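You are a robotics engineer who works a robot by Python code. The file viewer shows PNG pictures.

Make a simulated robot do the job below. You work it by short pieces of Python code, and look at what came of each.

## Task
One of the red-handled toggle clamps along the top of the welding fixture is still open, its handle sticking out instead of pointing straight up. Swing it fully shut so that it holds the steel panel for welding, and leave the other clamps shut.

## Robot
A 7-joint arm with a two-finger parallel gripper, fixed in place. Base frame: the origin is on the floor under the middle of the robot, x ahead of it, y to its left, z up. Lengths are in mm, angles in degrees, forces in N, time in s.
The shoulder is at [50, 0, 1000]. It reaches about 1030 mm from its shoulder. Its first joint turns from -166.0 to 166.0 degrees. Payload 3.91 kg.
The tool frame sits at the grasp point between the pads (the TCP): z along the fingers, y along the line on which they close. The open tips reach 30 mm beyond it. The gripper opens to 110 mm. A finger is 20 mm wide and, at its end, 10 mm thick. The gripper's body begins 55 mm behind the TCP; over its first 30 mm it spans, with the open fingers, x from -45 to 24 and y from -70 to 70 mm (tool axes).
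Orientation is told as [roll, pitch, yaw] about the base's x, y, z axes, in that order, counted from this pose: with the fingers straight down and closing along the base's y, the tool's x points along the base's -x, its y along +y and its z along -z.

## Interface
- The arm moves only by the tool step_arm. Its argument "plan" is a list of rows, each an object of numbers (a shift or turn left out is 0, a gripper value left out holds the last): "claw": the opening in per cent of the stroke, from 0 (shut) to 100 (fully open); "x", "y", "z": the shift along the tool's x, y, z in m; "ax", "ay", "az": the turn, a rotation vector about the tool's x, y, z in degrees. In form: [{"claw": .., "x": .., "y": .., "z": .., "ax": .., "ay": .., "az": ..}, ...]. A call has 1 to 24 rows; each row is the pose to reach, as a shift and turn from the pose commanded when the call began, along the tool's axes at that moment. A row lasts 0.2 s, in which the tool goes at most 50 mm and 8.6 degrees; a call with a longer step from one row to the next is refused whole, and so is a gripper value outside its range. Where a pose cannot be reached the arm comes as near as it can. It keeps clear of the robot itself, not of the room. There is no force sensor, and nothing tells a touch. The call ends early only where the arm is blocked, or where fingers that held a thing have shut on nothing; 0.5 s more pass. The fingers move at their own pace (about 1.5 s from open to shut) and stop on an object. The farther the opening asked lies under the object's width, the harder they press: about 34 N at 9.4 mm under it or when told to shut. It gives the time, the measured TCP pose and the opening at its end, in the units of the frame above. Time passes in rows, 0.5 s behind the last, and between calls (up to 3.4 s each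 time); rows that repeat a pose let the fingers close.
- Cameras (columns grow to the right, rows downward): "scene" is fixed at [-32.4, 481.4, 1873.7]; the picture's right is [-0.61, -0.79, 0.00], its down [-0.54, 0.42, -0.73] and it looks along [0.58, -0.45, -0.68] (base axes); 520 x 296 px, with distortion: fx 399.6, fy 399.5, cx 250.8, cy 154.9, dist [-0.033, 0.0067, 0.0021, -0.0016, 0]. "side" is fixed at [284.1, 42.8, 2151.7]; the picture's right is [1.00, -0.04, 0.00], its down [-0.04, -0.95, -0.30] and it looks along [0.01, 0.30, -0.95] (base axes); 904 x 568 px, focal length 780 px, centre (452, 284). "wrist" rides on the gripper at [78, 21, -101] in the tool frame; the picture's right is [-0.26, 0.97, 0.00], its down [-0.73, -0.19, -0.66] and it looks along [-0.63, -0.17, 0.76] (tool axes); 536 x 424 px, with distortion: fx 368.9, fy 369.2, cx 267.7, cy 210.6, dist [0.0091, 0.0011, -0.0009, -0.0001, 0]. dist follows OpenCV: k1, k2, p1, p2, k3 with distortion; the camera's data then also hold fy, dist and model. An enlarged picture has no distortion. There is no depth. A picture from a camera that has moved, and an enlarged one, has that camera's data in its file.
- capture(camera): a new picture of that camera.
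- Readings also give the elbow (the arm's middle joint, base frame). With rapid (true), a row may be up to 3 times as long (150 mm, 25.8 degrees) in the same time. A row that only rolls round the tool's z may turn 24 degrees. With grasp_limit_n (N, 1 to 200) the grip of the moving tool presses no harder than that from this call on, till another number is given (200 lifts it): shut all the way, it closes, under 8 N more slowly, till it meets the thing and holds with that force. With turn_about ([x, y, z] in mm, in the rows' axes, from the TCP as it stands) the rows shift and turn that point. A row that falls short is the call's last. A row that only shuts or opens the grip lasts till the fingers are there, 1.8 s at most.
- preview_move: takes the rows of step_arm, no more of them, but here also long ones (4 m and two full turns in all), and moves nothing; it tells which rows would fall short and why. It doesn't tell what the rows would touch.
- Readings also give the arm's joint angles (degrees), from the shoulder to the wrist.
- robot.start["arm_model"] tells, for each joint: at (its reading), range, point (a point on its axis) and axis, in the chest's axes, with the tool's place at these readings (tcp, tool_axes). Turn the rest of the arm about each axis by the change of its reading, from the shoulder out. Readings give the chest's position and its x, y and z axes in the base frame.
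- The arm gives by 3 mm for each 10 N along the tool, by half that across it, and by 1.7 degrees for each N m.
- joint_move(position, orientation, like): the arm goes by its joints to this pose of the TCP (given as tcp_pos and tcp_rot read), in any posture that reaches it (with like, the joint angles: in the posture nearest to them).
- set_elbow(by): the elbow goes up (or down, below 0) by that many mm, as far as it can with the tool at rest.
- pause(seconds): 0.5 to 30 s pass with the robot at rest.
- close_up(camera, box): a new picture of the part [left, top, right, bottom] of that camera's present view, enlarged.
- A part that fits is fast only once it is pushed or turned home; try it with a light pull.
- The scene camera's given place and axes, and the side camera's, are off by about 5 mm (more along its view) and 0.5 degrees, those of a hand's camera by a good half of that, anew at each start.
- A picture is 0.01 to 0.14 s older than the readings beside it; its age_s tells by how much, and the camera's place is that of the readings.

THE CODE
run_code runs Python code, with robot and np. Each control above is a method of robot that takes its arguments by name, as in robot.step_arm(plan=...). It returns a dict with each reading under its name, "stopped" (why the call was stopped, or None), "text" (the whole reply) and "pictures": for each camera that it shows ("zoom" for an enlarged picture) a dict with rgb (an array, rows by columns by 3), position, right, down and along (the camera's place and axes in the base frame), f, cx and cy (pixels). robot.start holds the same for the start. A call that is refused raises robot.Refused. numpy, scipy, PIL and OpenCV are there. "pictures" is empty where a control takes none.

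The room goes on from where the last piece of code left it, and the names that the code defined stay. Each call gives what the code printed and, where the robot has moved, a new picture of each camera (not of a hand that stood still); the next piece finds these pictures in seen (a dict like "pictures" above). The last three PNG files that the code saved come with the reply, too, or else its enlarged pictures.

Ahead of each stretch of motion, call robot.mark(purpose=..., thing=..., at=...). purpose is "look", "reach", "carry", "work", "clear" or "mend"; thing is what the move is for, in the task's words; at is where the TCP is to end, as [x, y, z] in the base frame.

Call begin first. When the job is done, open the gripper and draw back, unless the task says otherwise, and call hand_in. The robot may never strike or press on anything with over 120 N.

Request:
begin()

```text
The code runs in /workdir/runs/start0.
clock: 0.0
tcp_pos: [456.6, -139.3, 1255.7]
tcp_rot: [0.0, 0.0, -0.1]
opening: 109.9
joint angles: [15.9, -1.2, -3.0, 91.1, -0.1, 90.1, -18.9]
elbow: [77.9, -9.0, 1420.6]
chest position: [-0.4, -0.5, 1000.2]
chest axes: [[1.0, 0.0, 0.0], [0.0, 1.0, 0.0], [0.0, 0.0, 1.0]]
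at 0 s; pictures: scene, wrist, side
```

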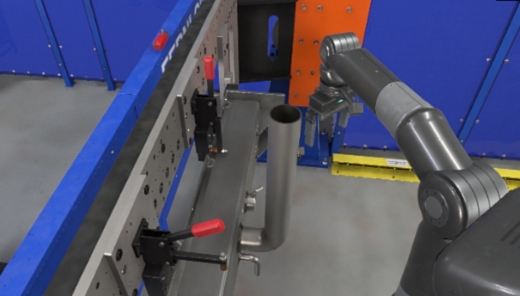

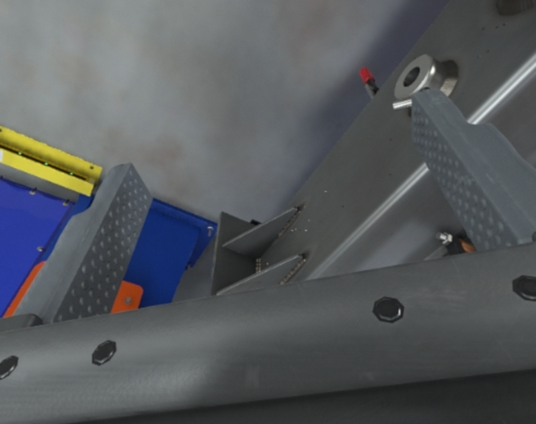

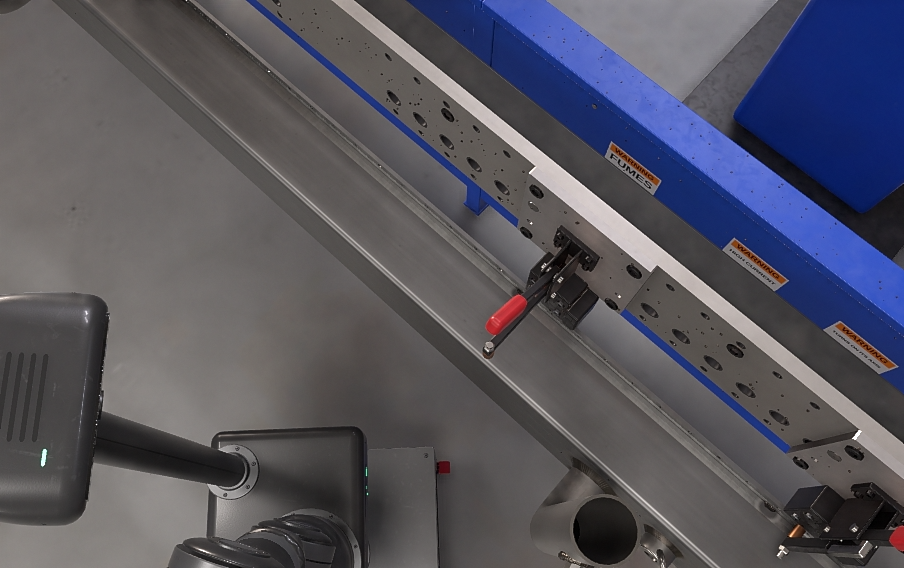

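```python
print(robot.start.keys())
print(robot.start['arm_model'])
print(robot.start['text'])
from PIL import Image
def save(p,n): Image.fromarray(p['rgb']).save(n)
z1=robot.close_up(camera='scene',box=[120,195,250,296])['pictures']['zoom']
z2=robot.close_up(camera='side',box=[465,215,635,375])['pictures']['zoom']
z3=robot.close_up(camera='scene',box=[160,45,270,180])['pictures']['zoom']
for i,z in enumerate([z1,z2,z3]):
    save(z,f'z{i+1}.png'); print({k:(v if k!='rgb' else v.shape) for k,v in z.items()})
```

```text
dict_keys(['stopped', 'text', 'clock', 'tcp_pos', 'tcp_rot', 'opening', 'joint angles', 'elbow', 'chest position', 'chest axes', 'pictures', 'arm_model'])
{'at': [15.89, -1.22, -3.0, 91.09, -0.06, 90.12, -18.91], 'range': [[-164.0, 164.0], [-84.0, 118.0], [-147.0, 147.0], [2.0, 147.0], [-164.0, 164.0], [-115.0, 115.0], [-172.0, 172.0]], 'point': [[50.0, 0.0, -179.8], [50.0, 0.0, 0.2], [47.4, 0.7, 126.2], [78.8, -10.4, 421.0], [199.8, -51.8, 460.9], [457.2, -139.9, 461.5], [457.2, -139.9, 391.5]], 'axis': [[0.0, 0.0, -1.0], [0.2738, 0.9618, 0.0], [-0.0205, 0.0058, 0.9998], [0.3237, 0.9461, 0.0011], [0.9461, -0.3237, 0.0022], [0.3237, 0.9461, 0.0002], [0.0001, 0.0002, -1.0]], 'slides': [False, False, False, False, False, False, False], 'tcp': [457.2, -139.9, 256.5], 'tool_axes': [[-1.0, -0.0004, -0.0001], [-0.0004, 1.0, 0.0002], [0.0001, 0.0002, -1.0]]}
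clock: 0.0
tcp_pos: [456.6, -139.3, 1255.7]
tcp_rot: [0.0, 0.0, -0.1]
opening: 109.9
joint angles: [15.9, -1.2, -3.0, 91.1, -0.1, 90.1, -18.9]
elbow: [77.9, -9.0, 1420.6]
chest position: [-0.4, -0.5, 1000.2]
chest axes: [[1.0, 0.0, 0.0], [0.0, 1.0, 0.0], [0.0, 0.0, 1.0]]
{'position': array([ -32.4,  481.4, 1873.7]), 'right': array([-0.6107, -0.7919,  0.    ]), 'down': array([-0.5419,  0.4179, -0.7292]), 'along': array([ 0.5774, -0.4453, -0.6843]), 'f': 1161.7, 'cx': 451.8, 'cy': -116.5, 'age_s': 0.054, 'rgb': (295, 520, 3)}
{'position': array([ 284.1,   42.8, 2151.7]), 'right': array([ 0.999 , -0.0448,  0.    ]), 'down': array([-0.0427, -0.954 , -0.2966]), 'along': array([ 0.0133,  0.2963, -0.955 ]), 'f': 2770.0, 'cx': 104.1, 'cy': 244.9, 'age_s': 0.033, 'rgb': (568, 904, 3)}
{'position': array([ -32.4,  481.4, 1873.7]), 'right': array([-0.6107, -0.7919,  0.    ]), 'down': array([-0.5419,  0.4179, -0.7292]), 'along': array([ 0.5774, -0.4453, -0.6843]), 'f': 870.1, 'cx': 338.1, 'cy': 240.6, 'age_s': 0.054, 'rgb': (295, 520, 3)}
at 0 s; pictures: z1.png, z2.png, z3.png
```

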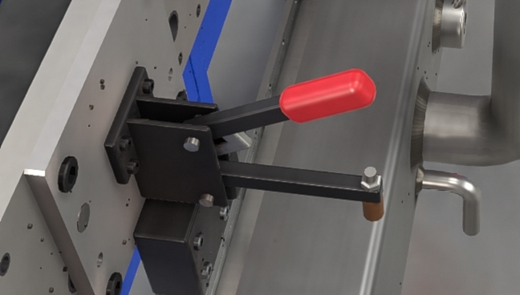

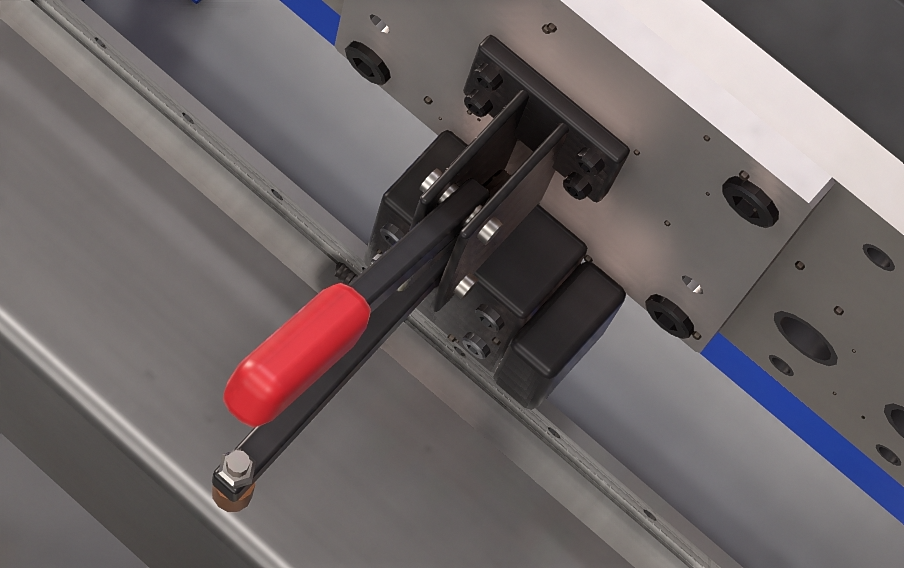

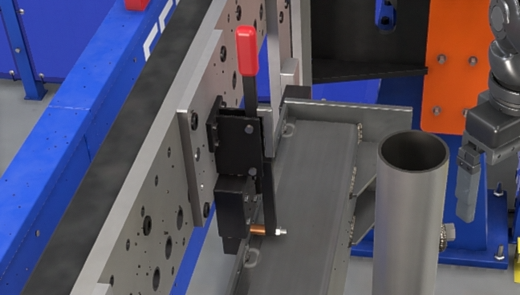

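```python
def ray(p,u,v):
    d=p['along']+p['right']*(u-p['cx'])/p['f']+p['down']*(v-p['cy'])/p['f']
    return np.array(p['position'],float),d/np.linalg.norm(d)
def tri(*rs):
    A=np.zeros((3,3));b=np.zeros(3)
    for o,d in rs:
        M=np.eye(3)-np.outer(d,d);A+=M;b+=M@o
    x=np.linalg.solve(A,b)
    return x,[round(float(np.linalg.norm(np.cross(x-o,d))),1) for o,d in rs]
def proj(p,X):
    d=np.array(X)-p['position']
    return np.array([p['cx']+p['f']*d@p['right']/(d@p['along']),p['cy']+p['f']*d@p['down']/(d@p['along'])])
np.set_printoptions(precision=2,suppress=True)
for n,a,b in [('tip',(370,86),(245,400)),('root',(284,105),(350,300)),('bolt',(191,144),(428,181)),('spindle',(370,172),(236,462))]:
    print(n,tri(ray(z1,*a),ray(z2,*b)))
z4=robot.close_up(camera='scene',box=[128,210,188,270])['pictures']['zoom']
z5=robot.close_up(camera='scene',box=[176,210,236,275])['pictures']['zoom']
z6=robot.close_up(camera='side',box=[760,440,904,568])['pictures']['zoom']
for i,z in enumerate([z4,z5,z6]):
    im=Image.fromarray(z['rgb'])
    if im.width<600: im=im.resize((im.width*2,im.height*2),Image.LANCZOS)
    im.save(f'z{i+4}.png'); print({k:(v if k!='rgb' else v.shape) for k,v in z.items()})
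```

```text
tip (array([ 339.61,  255.53, 1297.52]), [1.7, 1.7])
root (array([ 378.6 ,  295.57, 1269.04]), [2.2, 2.2])
bolt (array([ 413.09,  348.33, 1233.21]), [2.8, 2.8])
spindle (array([ 342.14,  257.86, 1202.11]), [3.0, 3.0])
{'position': array([ -32.4,  481.4, 1873.7]), 'right': array([-0.61, -0.79,  0.  ]), 'down': array([-0.54,  0.42, -0.73]), 'along': array([ 0.58, -0.45, -0.68]), 'f': 1956.6, 'cx': 715.1, 'cy': -269.6, 'age_s': 0.054, 'rgb': (295, 520, 3)}
{'position': array([ -32.4,  481.4, 1873.7]), 'right': array([-0.61, -0.79,  0.  ]), 'down': array([-0.54,  0.42, -0.73]), 'along': array([ 0.58, -0.45, -0.68]), 'f': 1809.2, 'cx': 462.8, 'cy': -249.3, 'age_s': 0.054, 'rgb': (295, 520, 3)}
{'position': array([ 284.1,   42.8, 2151.7]), 'right': array([ 1.  , -0.04,  0.  ]), 'down': array([-0.04, -0.95, -0.3 ]), 'along': array([ 0.01,  0.3 , -0.95]), 'f': 3462.5, 'cx': -1101.8, 'cy': -692.2, 'age_s': 0.033, 'rgb': (568, 904, 3)}
at 0 s; pictures: z4.png, z5.png, z6.png
```

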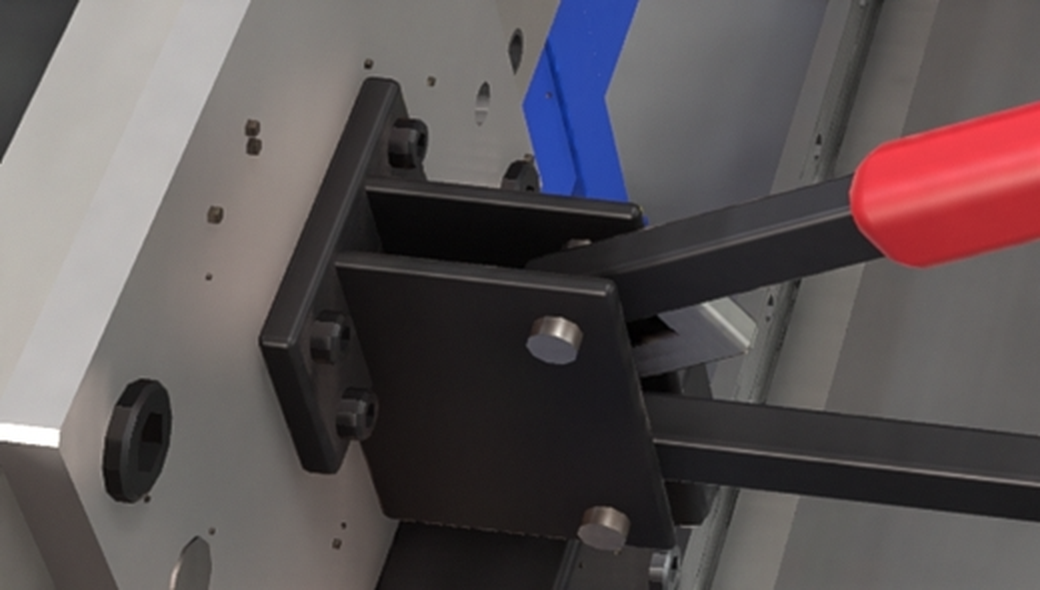

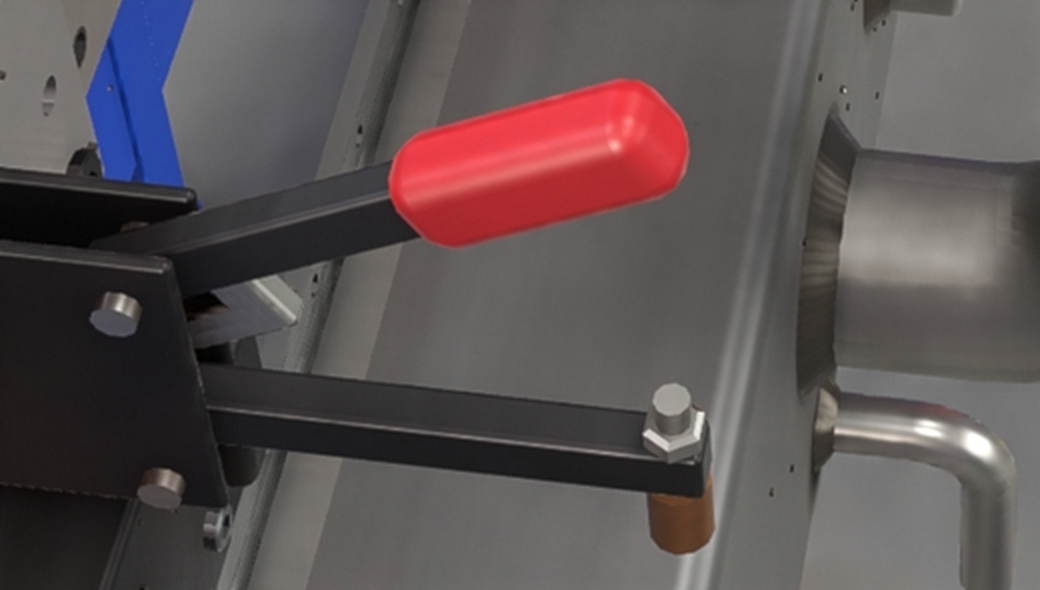

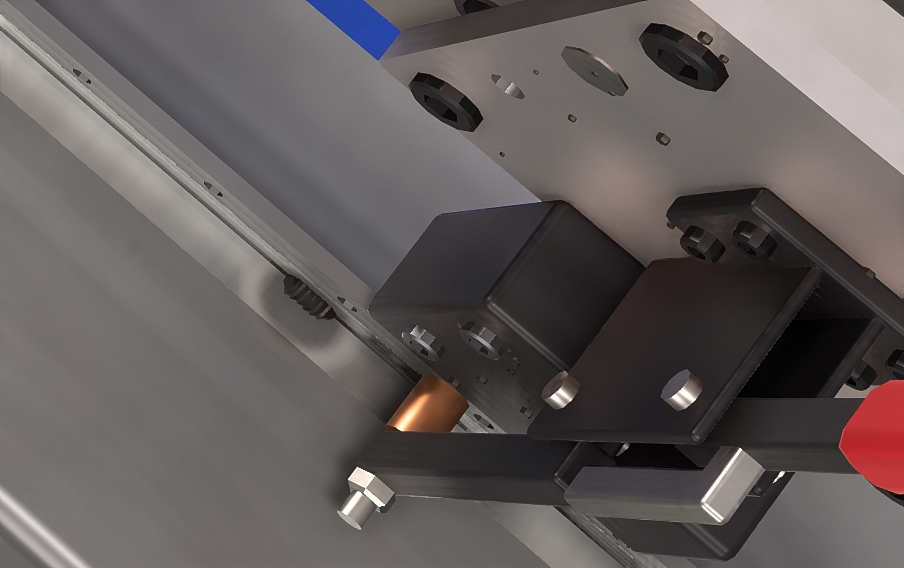

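```python
z7=robot.close_up(camera='side',box=[475,255,590,350])['pictures']['zoom']
save(z7,'z7.png');print({k:(v if k!='rgb' else v.shape) for k,v in z7.items()})
S=robot.start['pictures']['side'];C=robot.start['pictures']['scene']
def onz(p,u,v,z):
    o,d=ray(p,u,v);return o+d*(z-o[2])/d[2]
a=onz(S,535,166,1270);b=onz(S,861,429,1270);print(a,b,np.degrees(np.arctan2(*(b-a)[1::-1])))
a=onz(S,248,0,1100);b=onz(S,787,453,1100);print(a,b,np.degrees(np.arctan2(*(b-a)[1::-1])))
z8=robot.close_up(camera='scene',box=[180,50,240,120])['pictures']['zoom']
Image.fromarray(z8['rgb']).resize((1040,590),Image.LANCZOS).save('z8.png')
Image.fromarray(C['rgb']).resize((1560,888),Image.LANCZOS).save('c.png')
print({k:(v if k!='rgb' else v.shape) for k,v in C.items()})
```

```text
{'position': array([ 284.1,   42.8, 2151.7]), 'right': array([ 1.  , -0.04,  0.  ]), 'down': array([-0.04, -0.95, -0.3 ]), 'along': array([ 0.01,  0.3 , -0.95]), 'f': 4665.3, 'cx': -29.3, 'cy': 173.4, 'age_s': 0.033, 'rgb': (568, 904, 3)}
[ 406.18  464.98 1270.  ] [ 745.85  126.19 1270.  ] -44.925833572017346
[  -4.37  856.34 1100.  ] [ 730.83  115.49 1100.  ] -45.219270341199774
{'position': array([ -32.4,  481.4, 1873.7]), 'right': array([-0.61, -0.79,  0.  ]), 'down': array([-0.54,  0.42, -0.73]), 'along': array([ 0.58, -0.45, -0.68]), 'f': 399.6, 'cx': 250.8, 'cy': 154.9, 'fy': 399.5, 'dist': array([-0.03,  0.01,  0.  , -0.  ,  0.  ]), 'model': 'radial', 'age_s': 0.054, 'rgb': (296, 520, 3)}
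at 0 s; pictures: z7.png, z8.png, c.png
```

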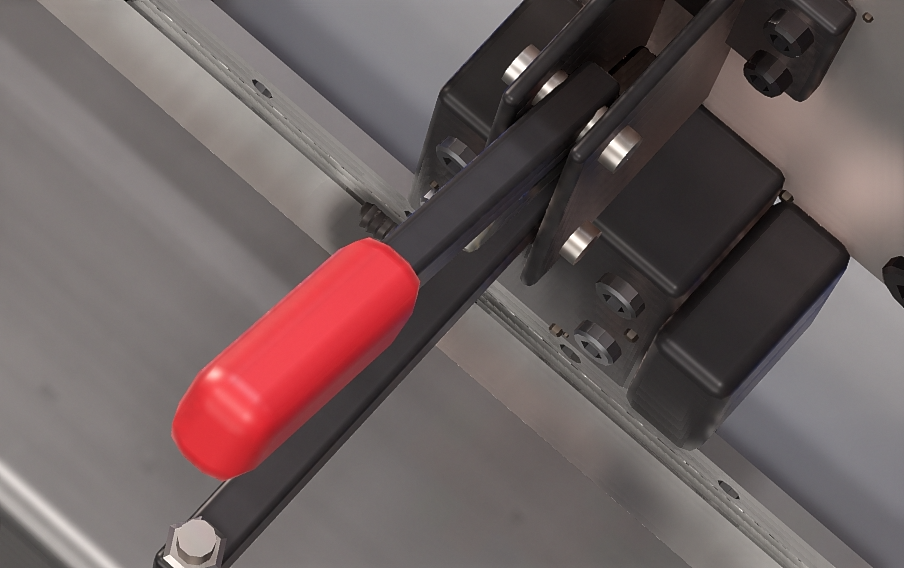

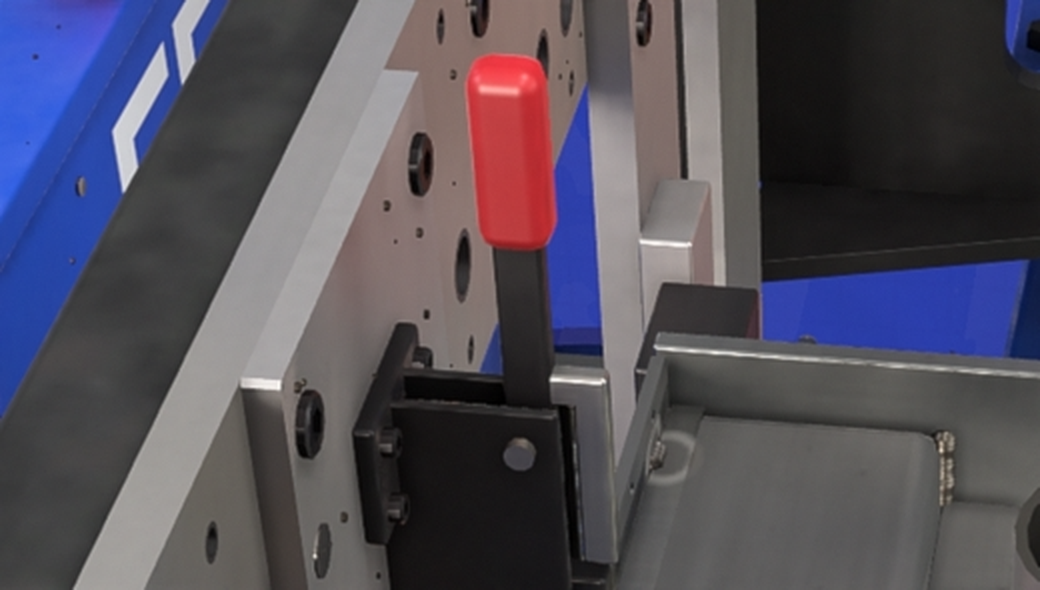

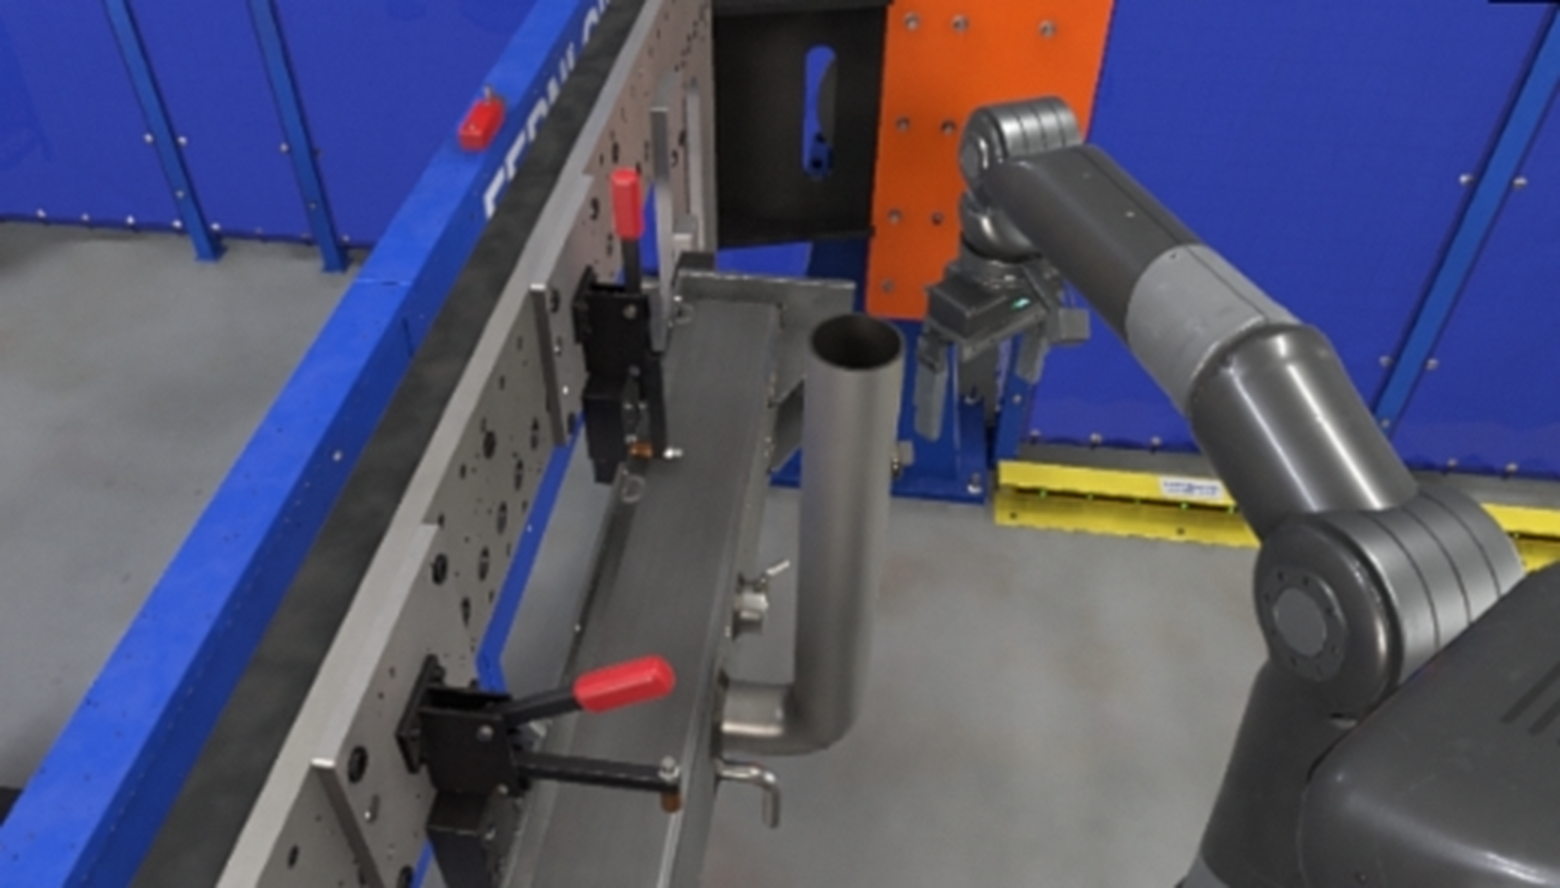

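```python
n=np.array([1,1,0])/2**.5;t=np.array([1,-1,0])/2**.5;Z=np.array([0,0,1.])
def ntz(X):return np.array([X@n,X@t,X[2]])
bl,e=tri(ray(z4,276.5,172.5),ray(z7,514,61));print('boltL',bl,ntz(bl),e)
br=onz(z7,627,156,bl[2]);bl2=onz(z7,514,61,bl[2]);print(ntz(br),ntz(bl2))
sp,e=tri(ray(z5,336,199),ray(z7,196,537));print('spindle',sp,ntz(sp),e)
def redc(p):
    im=p['rgb'].astype(int);m=(im[...,0]>130)&(im[...,0]>im[...,1]+55)&(im[...,0]>im[...,2]+50)&(im[...,1]<im[...,2]+15)
    from scipy import ndimage as ni
    m=ni.binary_fill_holes(m);l,k=ni.label(m);m=l==(1+np.argmax(ni.sum(m,l,range(1,k+1))))
    v,u=np.nonzero(m);return u.mean(),v.mean(),m
c1=redc(z5);c2=redc(z7)
hc,e=tri(ray(z5,*c1[:2]),ray(z7,*c2[:2]));print('grip centre',hc,ntz(hc),e)
# shut clamp
b2,e=tri(ray(z8,259.5,227.5),ray(z6,679,385));print('bolt shut',b2,ntz(b2),e)
def ont(p,u,v,tt):
    o,d=ray(p,u,v);return o+d*(tt-o@t)/(d@t)
hw=(br-bl2)@t/2
for uv in [(253,33),(260,120),redc(z8)[:2]]: print(ntz(ont(z8,*uv,b2@t+hw))-ntz(b2))
# pipe
pp,e=tri(ray(z3,413,150),ray(S,605,531));print('pipe',pp,ntz(pp),e)
pt,e=tri(ray(z4,30,216),ray(S,535,166));print('plate top',pt,ntz(pt),e)
# handle width
print(ntz(onz(z7,283,300,hc[2])),ntz(onz(z7,352,380,hc[2])))
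```

```text
boltL [ 412.39  349.11 1232.73] [ 538.46   44.75 1232.73] [2.3, 2.3]
[ 536.03   75.55 1232.73] [ 536.05   44.89 1232.73]
spindle [ 342.46  257.83 1202.65] [ 424.47   59.84 1202.65] [2.5, 2.5]
grip centre [ 358.35  274.32 1282.69] [ 447.36   59.42 1282.69] [2.6, 2.6]
bolt shut [ 739.66   23.94 1227.79] [ 539.95  506.09 1227.79] [2.8, 2.8]
[  0.33  15.33 133.86]
[ 0.37 15.33 72.81]
[  1.12  15.33 105.5 ]
pipe [ 429.29   34.41 1387.38] [ 327.89  279.23 1387.38] [3.4, 3.4]
plate top [ 398.01  442.02 1311.13] [ 593.99  -31.12 1311.13] [3.7, 3.7]
[ 452.19   50.42 1282.69] [ 449.14   70.76 1282.69]
at 0 s; pictures: none, as the robot has not moved
```

```python
from scipy.spatial.transform import Rotation as Rot, Slerp
R0=np.diag([-1.,1,-1])
def Rof(rpy):return Rot.from_euler('xyz',rpy,degrees=True).as_matrix()@R0
piv=537.5*n+60*t+1232.5*Z
def hd(th):th=np.radians(th);return -np.sin(th)*n+np.cos(th)*Z
def pose(th,r):
    z=-hd(th);x=-t;return piv+r*hd(th),np.column_stack([x,np.cross(z,x),z])
cmdP=np.array(robot.start['tcp_pos'],float);cmdR=Rof(robot.start['tcp_rot'])
def rows(ps):
    out=[]
    for P,R,c in ps:
        d=cmdR.T@(P-cmdP)/1000;a=Rot.from_matrix(cmdR.T@R).as_rotvec(degrees=True)
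        r=dict(x=d[0],y=d[1],z=d[2],ax=a[0],ay=a[1],az=a[2])
        if c is not None:r['claw']=c
        out.append({k:float(v) for k,v in r.items()})
    return out
P1,R1=pose(61,185)
B=[cmdP,np.array([330,-150,1400.]),np.array([215,95,1400.]),P1]
sl=Slerp([0,1],Rot.from_matrix([cmdR,R1]))
N=20;path=[]
for i in range(1,N+1):
    u=i/N;s=0.5*u+0.5*(3*u*u-2*u**3)
    P=(1-s)**3*B[0]+3*s*(1-s)**2*B[1]+3*s*s*(1-s)*B[2]+s**3*B[3]
    path.append((P,sl(s**1.4).as_matrix(),100-45*min(1,u*2)))
pts=np.array([[x,y,z] for x in(-45,24) for y in(-70,0,70) for z in(-55,-85,-130)]+[[x,y,z] for x in(-10,10) for y in(-65,65) for z in(30,0,-30)]+[[105,21,-101],[80,60,-90],[80,-20,-90]])
def clr(X):
    dr=np.maximum(np.linalg.norm(X[:,:2]-pp[:2],axis=1)-37,0);dz=np.maximum(X[:,2]-pp[2],0);return np.hypot(dr,dz).min()
pv,Rv=cmdP,cmdR
for P,R,c in path:
    print(P,round(clr(P+pts@R.T)),round(np.linalg.norm(P-pv)),round(np.degrees(Rot.from_matrix(Rv.T@R).magnitude()),1),P-205*R[:,2]);pv,Rv=P,R
print(robot.preview_move(plan=rows(path))['text'])
print(robot.preview_move(plan=rows(path[1::2]+[(*pose(th,112),None) for th in (61,45,30,15,0,-5)]+[(*pose(0,220),None)]))['text'])
```

```text
[ 445.76 -139.6  1267.74] 67 16 0.5 [ 445.17 -141.02 1472.73]
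[ 432.49 -138.31 1281.65] 68 19 1.1 [ 430.63 -142.69 1486.59]
[ 417.19 -134.6  1296.59] 66 22 1.6 [ 413.39 -143.38 1501.36]
[ 400.36 -127.76 1311.73] 60 24 2.1 [ 393.87 -142.35 1516.11]
[ 382.54 -117.29 1326.33] 53 25 2.7 [ 372.52 -139.03 1529.93]
[ 364.3  -102.92 1339.71] 47 27 3.2 [ 349.89 -133.01 1541.98]
[ 346.3   -84.64 1351.34] 43 28 3.7 [ 326.53 -124.1  1551.54]
[ 329.16  -62.72 1360.8 ] 45 29 4.1 [ 303.09 -112.31 1558.  ]
[ 313.52  -37.65 1367.81] 52 30 4.5 [ 280.21  -97.81 1560.94]
[ 299.96  -10.13 1372.24] 64 31 4.8 [ 258.52  -80.96 1560.1 ]
[ 288.96   19.01 1374.07] 80 31 5.0 [ 238.64  -62.23 1555.43]
[ 280.89   48.86 1373.42] 97 31 5.2 [ 221.11  -42.17 1547.1 ]
[ 275.97   78.5  1370.54] 100 30 5.3 [ 206.36  -21.39 1535.46]
[ 274.22  107.06 1365.73] 105 29 5.3 [ 194.67   -0.52 1521.06]
[ 275.47  133.76 1359.42] 111 27 5.1 [ 186.16   19.84 1504.58]
[ 279.37  157.97 1352.04] 118 26 4.9 [ 180.74   39.12 1486.84]
[ 285.36  179.24 1344.12] 124 23 4.6 [ 178.11   56.81 1468.75]
[ 292.72  197.27 1336.16] 130 21 4.2 [ 177.77   72.49 1451.23]
[ 300.6   211.94 1328.68] 134 18 3.6 [ 179.09   85.79 1435.21]
[ 308.08  223.23 1322.19] 137 15 3.0 [ 181.3    96.45 1421.58]
every row is in reach
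would fall short: row 17 (row 17: joint 6 at its end (1 is at the shoulder); short by 92.0 mm and 4.0 degrees; no clear posture reaches the last pose from here; it does with the tool turned by [21.0, -21.0, 0.0] degrees about the base axes)
at 0 s; pictures: scene, wrist, side
```

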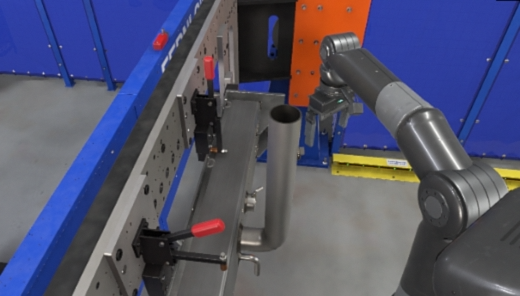

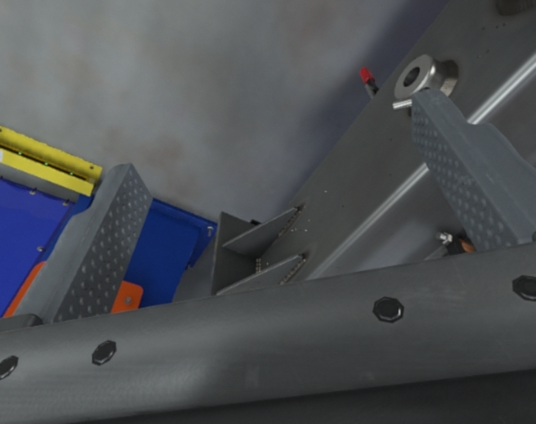

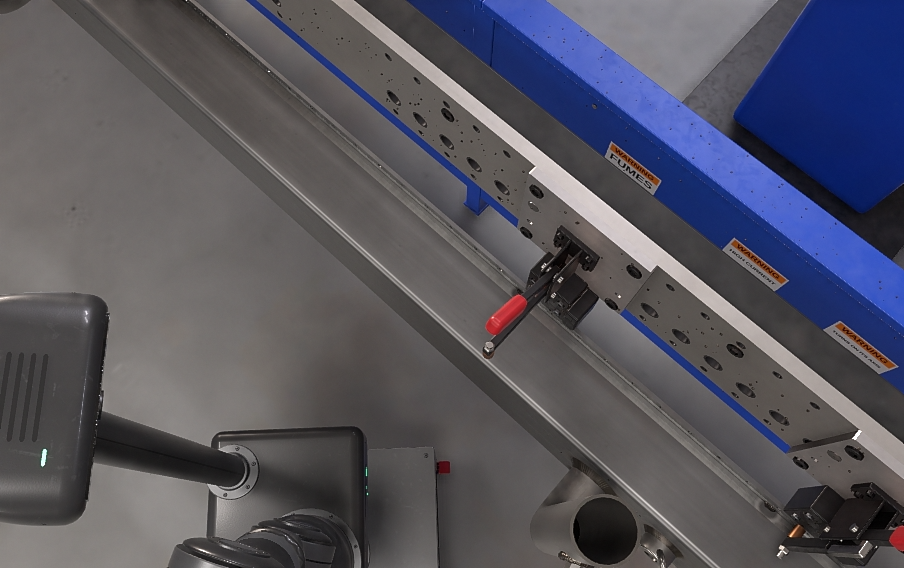

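```python
base=path[1::2]+[(*pose(th,116),None) for th in (61,45,30,15,0)]
print(robot.preview_move(plan=rows(base+[(pose(-8,116)[0],pose(-2,116)[1],None)]))['text'])
ret=[(piv+(116+dz)*Z+dn*n,pose(a,0)[1],None) for dz,dn,a in [(15,-1,5),(35,-4,12),(60,-12,20),(85,-40,28),(95,-110,35)]]
print(robot.preview_move(plan=rows(base+ret))['text'])
```

```text
every row is in reach
every row is in reach
at 0 s; pictures: scene, wrist, side
```

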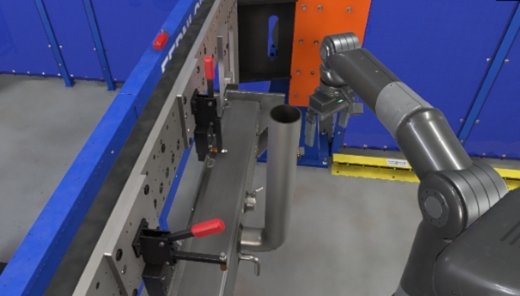

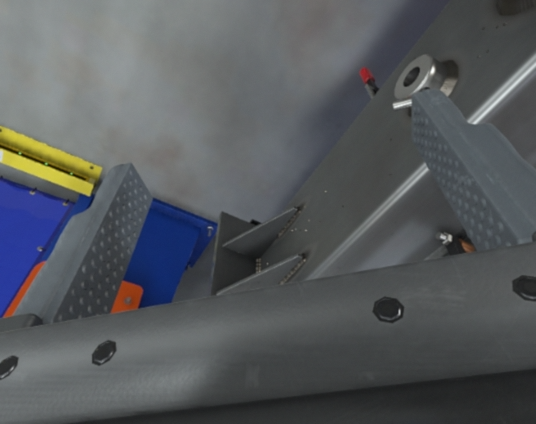

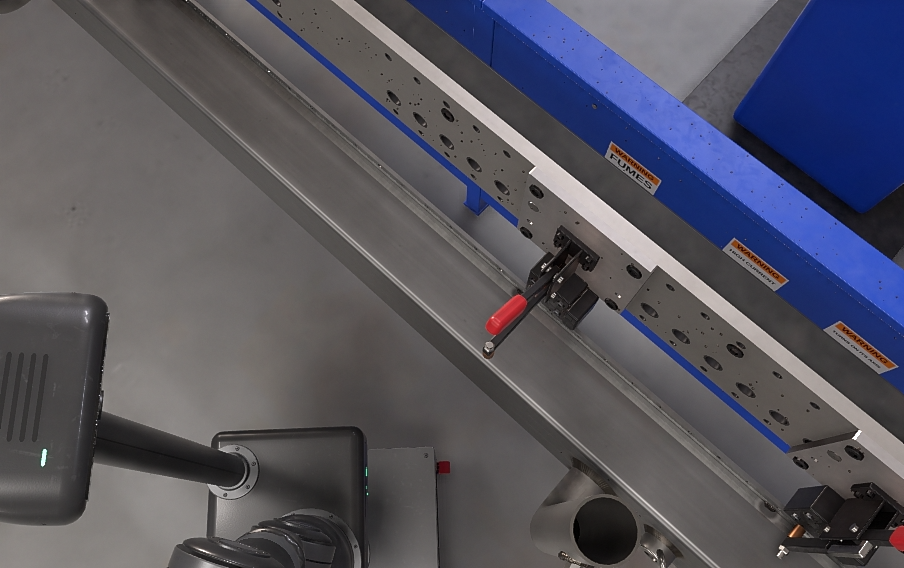

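```python
def go(ps,**kw):
    global cmdP,cmdR,last
    last=robot.step_arm(plan=rows(ps),**kw)
    cmdP,cmdR=ps[-1][0].copy(),ps[-1][1].copy()
    print(last['text']);print('stopped',last['stopped'])
    print('err tool',cmdR.T@(np.array(last['tcp_pos'])-cmdP),Rot.from_matrix(cmdR.T@Rof(last['tcp_rot'])).as_rotvec(degrees=True))
robot.mark(purpose='reach',thing='red handle of the open toggle clamp',at=[float(v) for v in pose(61,116)[0]])
go(path)
```

```text
clock: 4.5
tcp_pos: [307.5, 222.1, 1323.8]
tcp_rot: [61.2, 0.1, -44.8]
opening: 60.3
joint angles: [9.1, -43.7, 16.9, 124.5, 56.6, 53.4, 37.1]
elbow: [-208.4, 53.3, 1333.0]
joints allow a turn about the tool's z of: [0.0, -310.0]
chest position: [-0.4, -0.5, 1000.2]
chest axes: [[1.0, 0.0, 0.0], [0.0, 1.0, 0.0], [0.0, 0.0, 1.0]]
stopped None
err tool [-0.39  0.82 -1.84] [-0.2   0.22 -0.01]
at 4 s; pictures: scene, wrist, side
```

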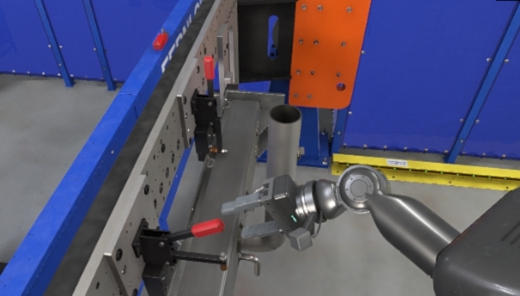

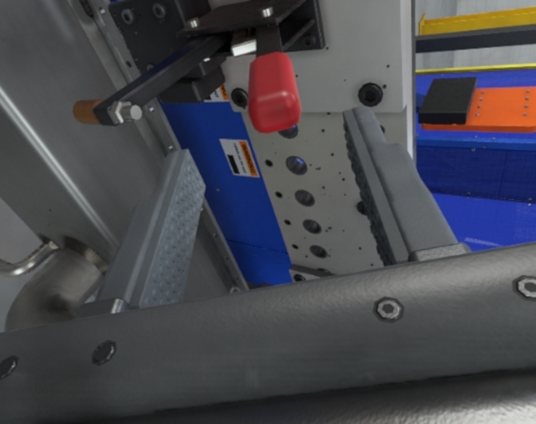

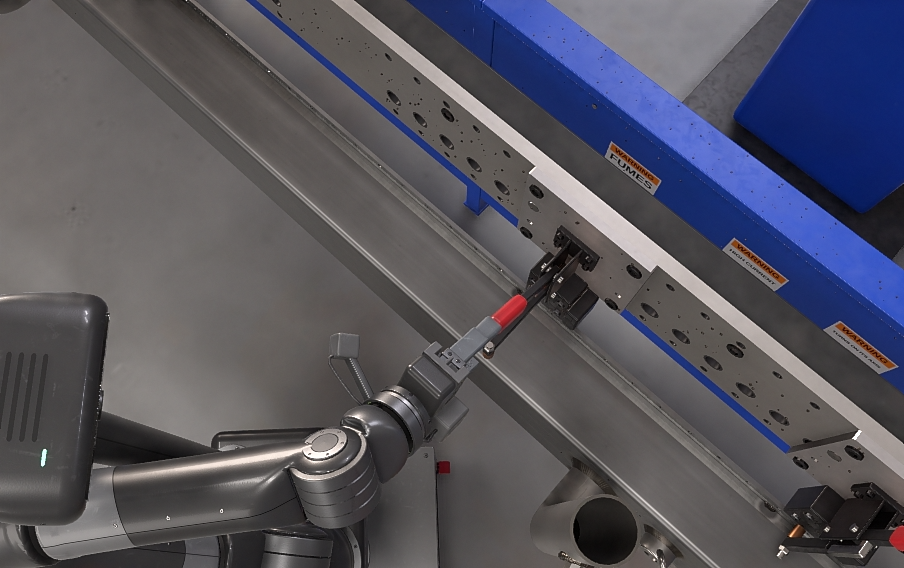

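```python
from PIL import ImageDraw
w1=robot.close_up(camera='wrist',box=[100,0,340,190])['pictures']['zoom']
s1=robot.close_up(camera='side',box=[420,255,590,385])['pictures']['zoom']
c1z=robot.close_up(camera='scene',box=[180,185,290,250])['pictures']['zoom']
Pm=np.array(last['tcp_pos']);Rm=Rof(last['tcp_rot'])
def overlay(p,name,k,pts):
    im=Image.fromarray(p['rgb']);im=im.resize((im.width*k,im.height*k),Image.LANCZOS);d=ImageDraw.Draw(im)
    for X in pts:
        u,v=proj(p,X)*k;d.ellipse([u-2,v-2,u+2,v+2],fill=(0,255,0))
    im.save(name)
mk=[piv-15.3*t,hc,sp,piv+135*hd(61)]+[Pm+Rm@np.array([x,y,30]) for x in(-10,10) for y in(-40,-30,30,40)]
overlay(w1,'w1.png',2,mk);overlay(s1,'s1.png',1,mk);overlay(c1z,'c1.png',2,mk)
cw=redc(w1);print(cw[:2],proj(w1,hc))
print([ntz(tri(ray(w1,*cw[:2]),r)[0]) for r in (ray(z5,*c1[:2]),ray(z7,*c2[:2]))])
```

```text
(np.float64(391.10079064086904), np.float64(206.74802339782735)) [365.45 210.53]
[array([ 449.02,   58.14, 1287.89]), array([ 443.85,   58.91, 1291.05])]
at 4 s; pictures: w1.png, s1.png, c1.png
```

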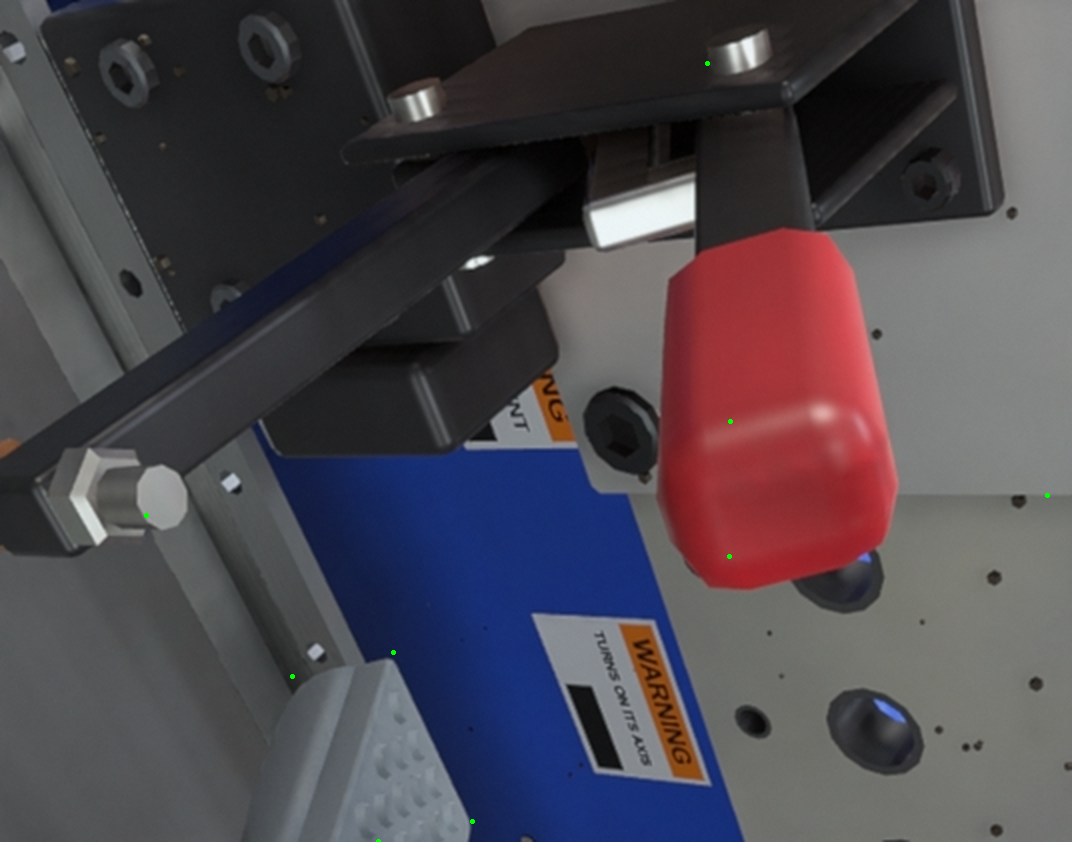

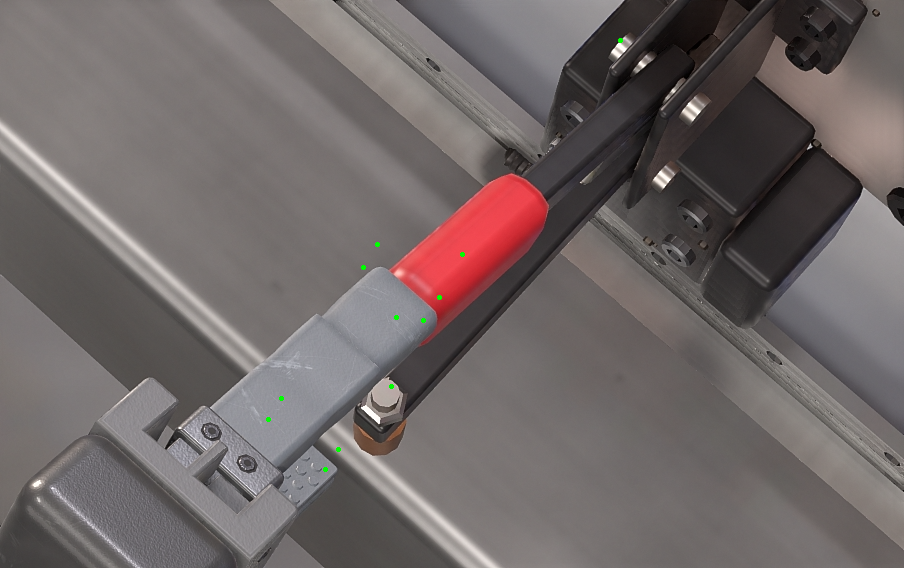

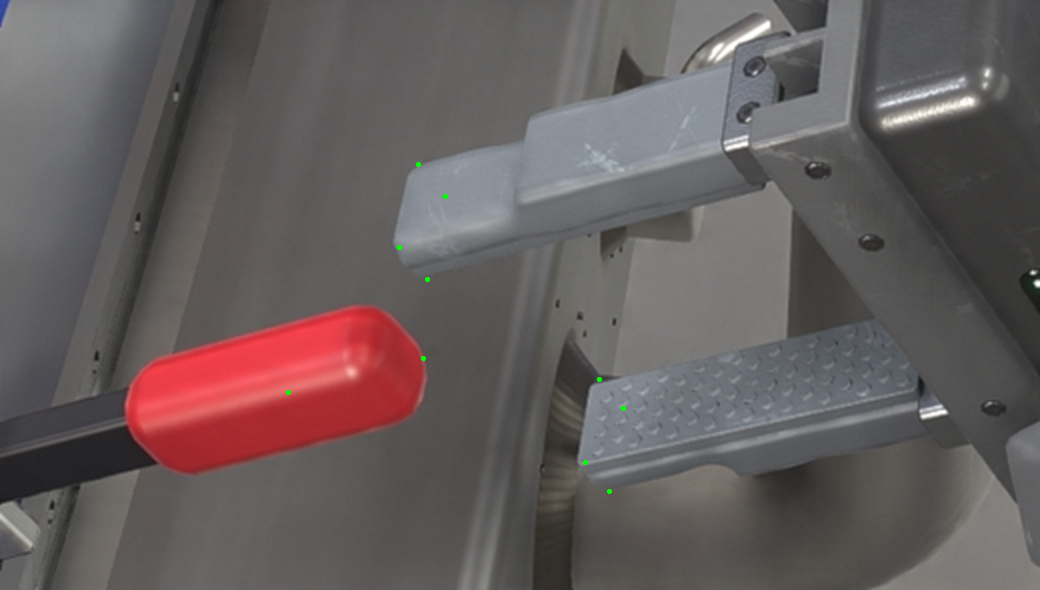

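```python
offS=np.array([-1.5,21])/s1['f'];offC=np.array([-3.5,1.5])/c1z['f'];offW=np.array([-1.2,2.5])/w1['f']
def rc(p,u,v,off):return ray(p,u-off[0]*p['f'],v-off[1]*p['f'])
bl,e=tri(rc(z4,276.5,172.5,offC),rc(z7,514,61,offS),rc(w1,369.5,19,offW));print('bolt',ntz(bl),e)
sp,e=tri(rc(z5,336,199,offC),rc(z7,196,537,offS),rc(w1,81,248.5,offW));print('spindle',ntz(sp),e)
hc,e=tri(rc(z5,*c1[:2],offC),rc(z7,*c2[:2],offS),rc(w1,*cw[:2],offW));print('grip',ntz(hc),e)
d=ntz(hc)-ntz(bl);print(np.hypot(d[0],d[2]),np.degrees(np.arctan2(-d[0],d[2])))
pt,e=tri(rc(z4,30,216,offC),rc(S,535,166,offS));print('plate top',ntz(pt),e)
```

```text
bolt [ 538.17   41.77 1239.38] [0.8, 0.8, 0.5]
spindle [ 424.94   56.8  1208.75] [0.5, 0.5, 0.6]
grip [ 447.35   56.99 1289.86] [1.1, 0.2, 1.1]
103.90683273668598 60.93192263612425
plate top [ 593.39  -33.11 1316.83] [6.6, 6.6]
at 4 s; pictures: none, as the robot has not moved
```

```python
piv=538.2*n+57*t+1239.0*Z
P,R=pose(61,116)
robot.mark(purpose='reach',thing='red handle of the open toggle clamp',at=[float(v) for v in P])
ps=[(pose(61,172)[0]*0.6+0.4*(cmdP-13*hd(61)),R,55)]+[(*pose(61,r),c) for r,c in[(153,52),(134,48),(121,44),(116,40)]]+[(P,R,0)]
go(ps)
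```

```text
clock: 7.0
tcp_pos: [348.7, 269.2, 1294.1]
tcp_rot: [59.9, 0.1, -44.8]
opening: 23.7
joint angles: [6.5, -35.8, 24.2, 123.8, 56.5, 42.4, 38.6]
elbow: [-160.4, 37.5, 1361.7]
joints allow a turn about the tool's z of: [0.0, -320.0]
chest position: [-0.4, -0.5, 1000.2]
chest axes: [[1.0, 0.0, 0.0], [0.0, 1.0, -0.0001], [0.0, 0.0001, 1.0]]
stopped None
err tool [ 0.79 -0.91  0.71] [ 1.1   0.22 -0.01]
at 7 s; pictures: scene, wrist, side
```

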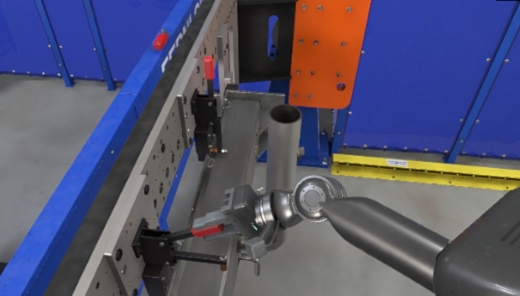

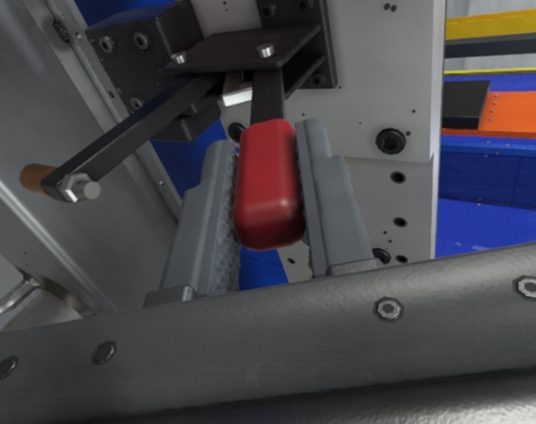

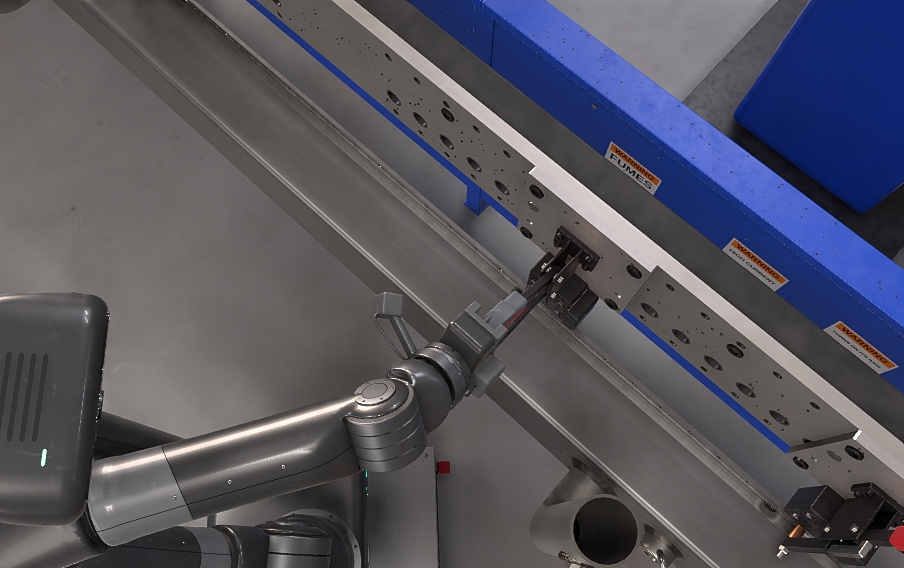

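```python
ths=[59,55.5,51,46,41,36,31,26,21,16.5,12.5,9,6,3.5,1.5,0]
ps=[(*pose(th,116),0) for th in ths]
pv=robot.preview_move(plan=rows(ps))['text'];print(pv)
if pv.startswith('every row'):
    robot.mark(purpose='work',thing='red handle of the open toggle clamp',at=[float(v) for v in ps[-1][0]])
    go(ps)
    d=ntz(np.array(last['tcp_pos'])-piv);print(d,np.degrees(np.arctan2(-d[0],d[2])))
    c2z=robot.close_up(camera='scene',box=[100,170,230,296])['pictures']['zoom']
    Image.fromarray(c2z['rgb']).resize((1040,590),Image.LANCZOS).save('c2.png')
```

```text
every row is in reach
clock: 10.5
tcp_pos: [419.1, 340.0, 1352.5]
tcp_rot: [0.0, -0.3, -45.0]
opening: 23.6
joint angles: [-2.6, 20.0, 62.3, 59.6, -19.0, 109.9, 101.8]
elbow: [209.6, 39.9, 1386.1]
joints allow a turn about the tool's z of: [80.0, -280.0]
chest position: [-0.5, -0.6, 1000.2]
chest axes: [[1.0, 0.0, 0.0002], [0.0, 1.0, 0.0001], [-0.0002, -0.0001, 1.0]]
stopped None
err tool [ 1.07 -1.44  2.5 ] [ 0.  -0.3 -0. ]
[ -1.44  -1.07 113.5 ] 0.724484136140111
at 11 s; pictures: scene, wrist, side, c2.png
```

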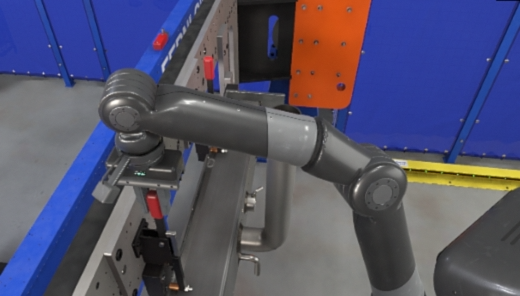

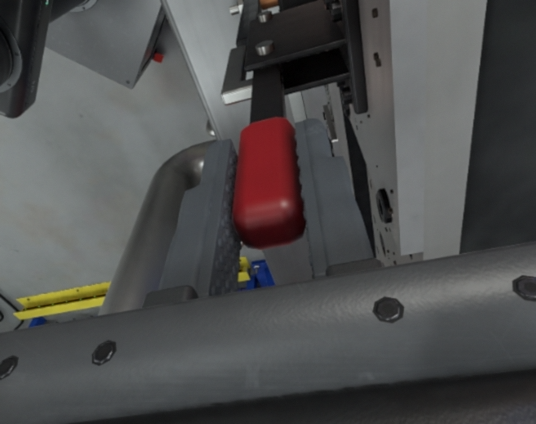

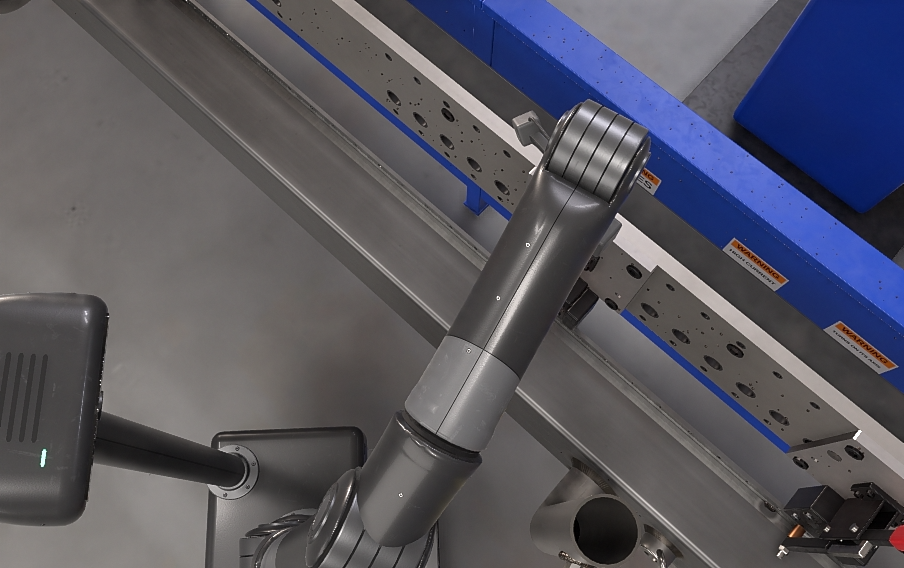

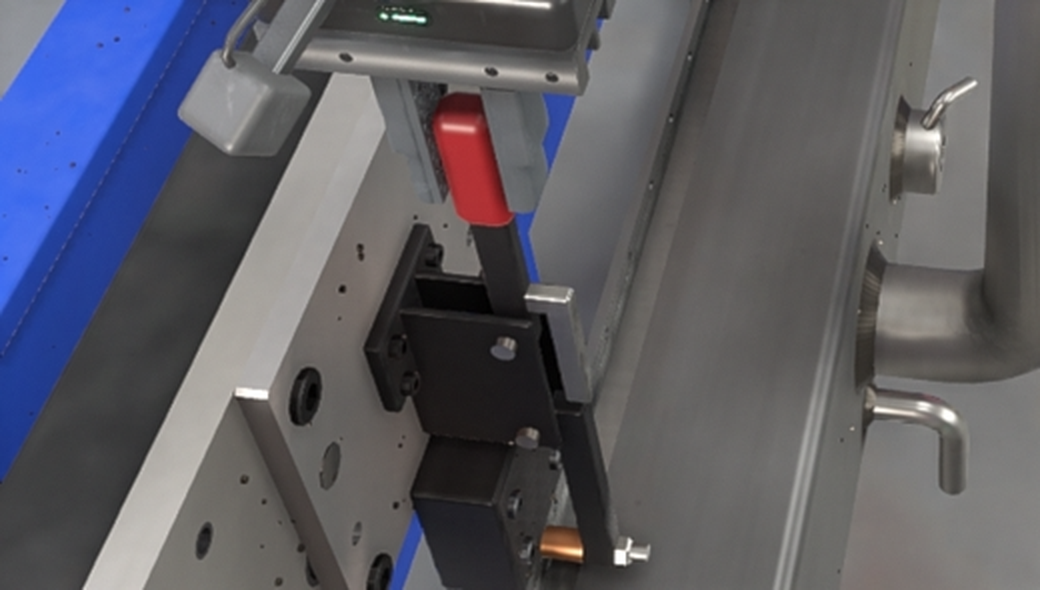

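```python
ps=[(pose(-1.3,115.5)[0],pose(-0.7,0)[1],0),(pose(-2.5,115)[0],pose(-1.5,0)[1],0)]
robot.mark(purpose='work',thing='red handle of the open toggle clamp',at=[float(v) for v in ps[-1][0]])
go(ps)
d=ntz(np.array(last['tcp_pos'])-piv);print(d,np.degrees(np.arctan2(-d[0],d[2])))
c3z=robot.close_up(camera='scene',box=[100,170,230,296])['pictures']['zoom']
print(redc(c2z)[:2],redc(c3z)[:2])
Image.fromarray(c3z['rgb']).resize((1040,590),Image.LANCZOS).save('c3.png')
```

```text
clock: 11.3
tcp_pos: [419.1, 340.1, 1352.4]
tcp_rot: [-0.2, -0.2, -45.0]
opening: 23.8
joint angles: [-3.0, 20.3, 62.1, 59.3, -19.2, 110.1, 101.9]
elbow: [209.1, 42.8, 1389.0]
joints allow a turn about the tool's z of: [70.0, -280.0]
chest position: [-0.9, -1.0, 1000.2]
chest axes: [[1.0, 0.0, 0.0007], [0.0, 1.0, 0.0008], [-0.0007, -0.0008, 1.0]]
stopped None
err tool [ 1.14 -6.34  1.66] [-1.3 -0.2  0. ]
[ -1.36  -1.14 113.4 ] 0.6894015496933223
(np.float64(234.2314737718568), np.float64(85.45545378850957)) (np.float64(234.18786367414796), np.float64(85.44222776392353))
at 11 s; pictures: scene, wrist, side, c3.png
```

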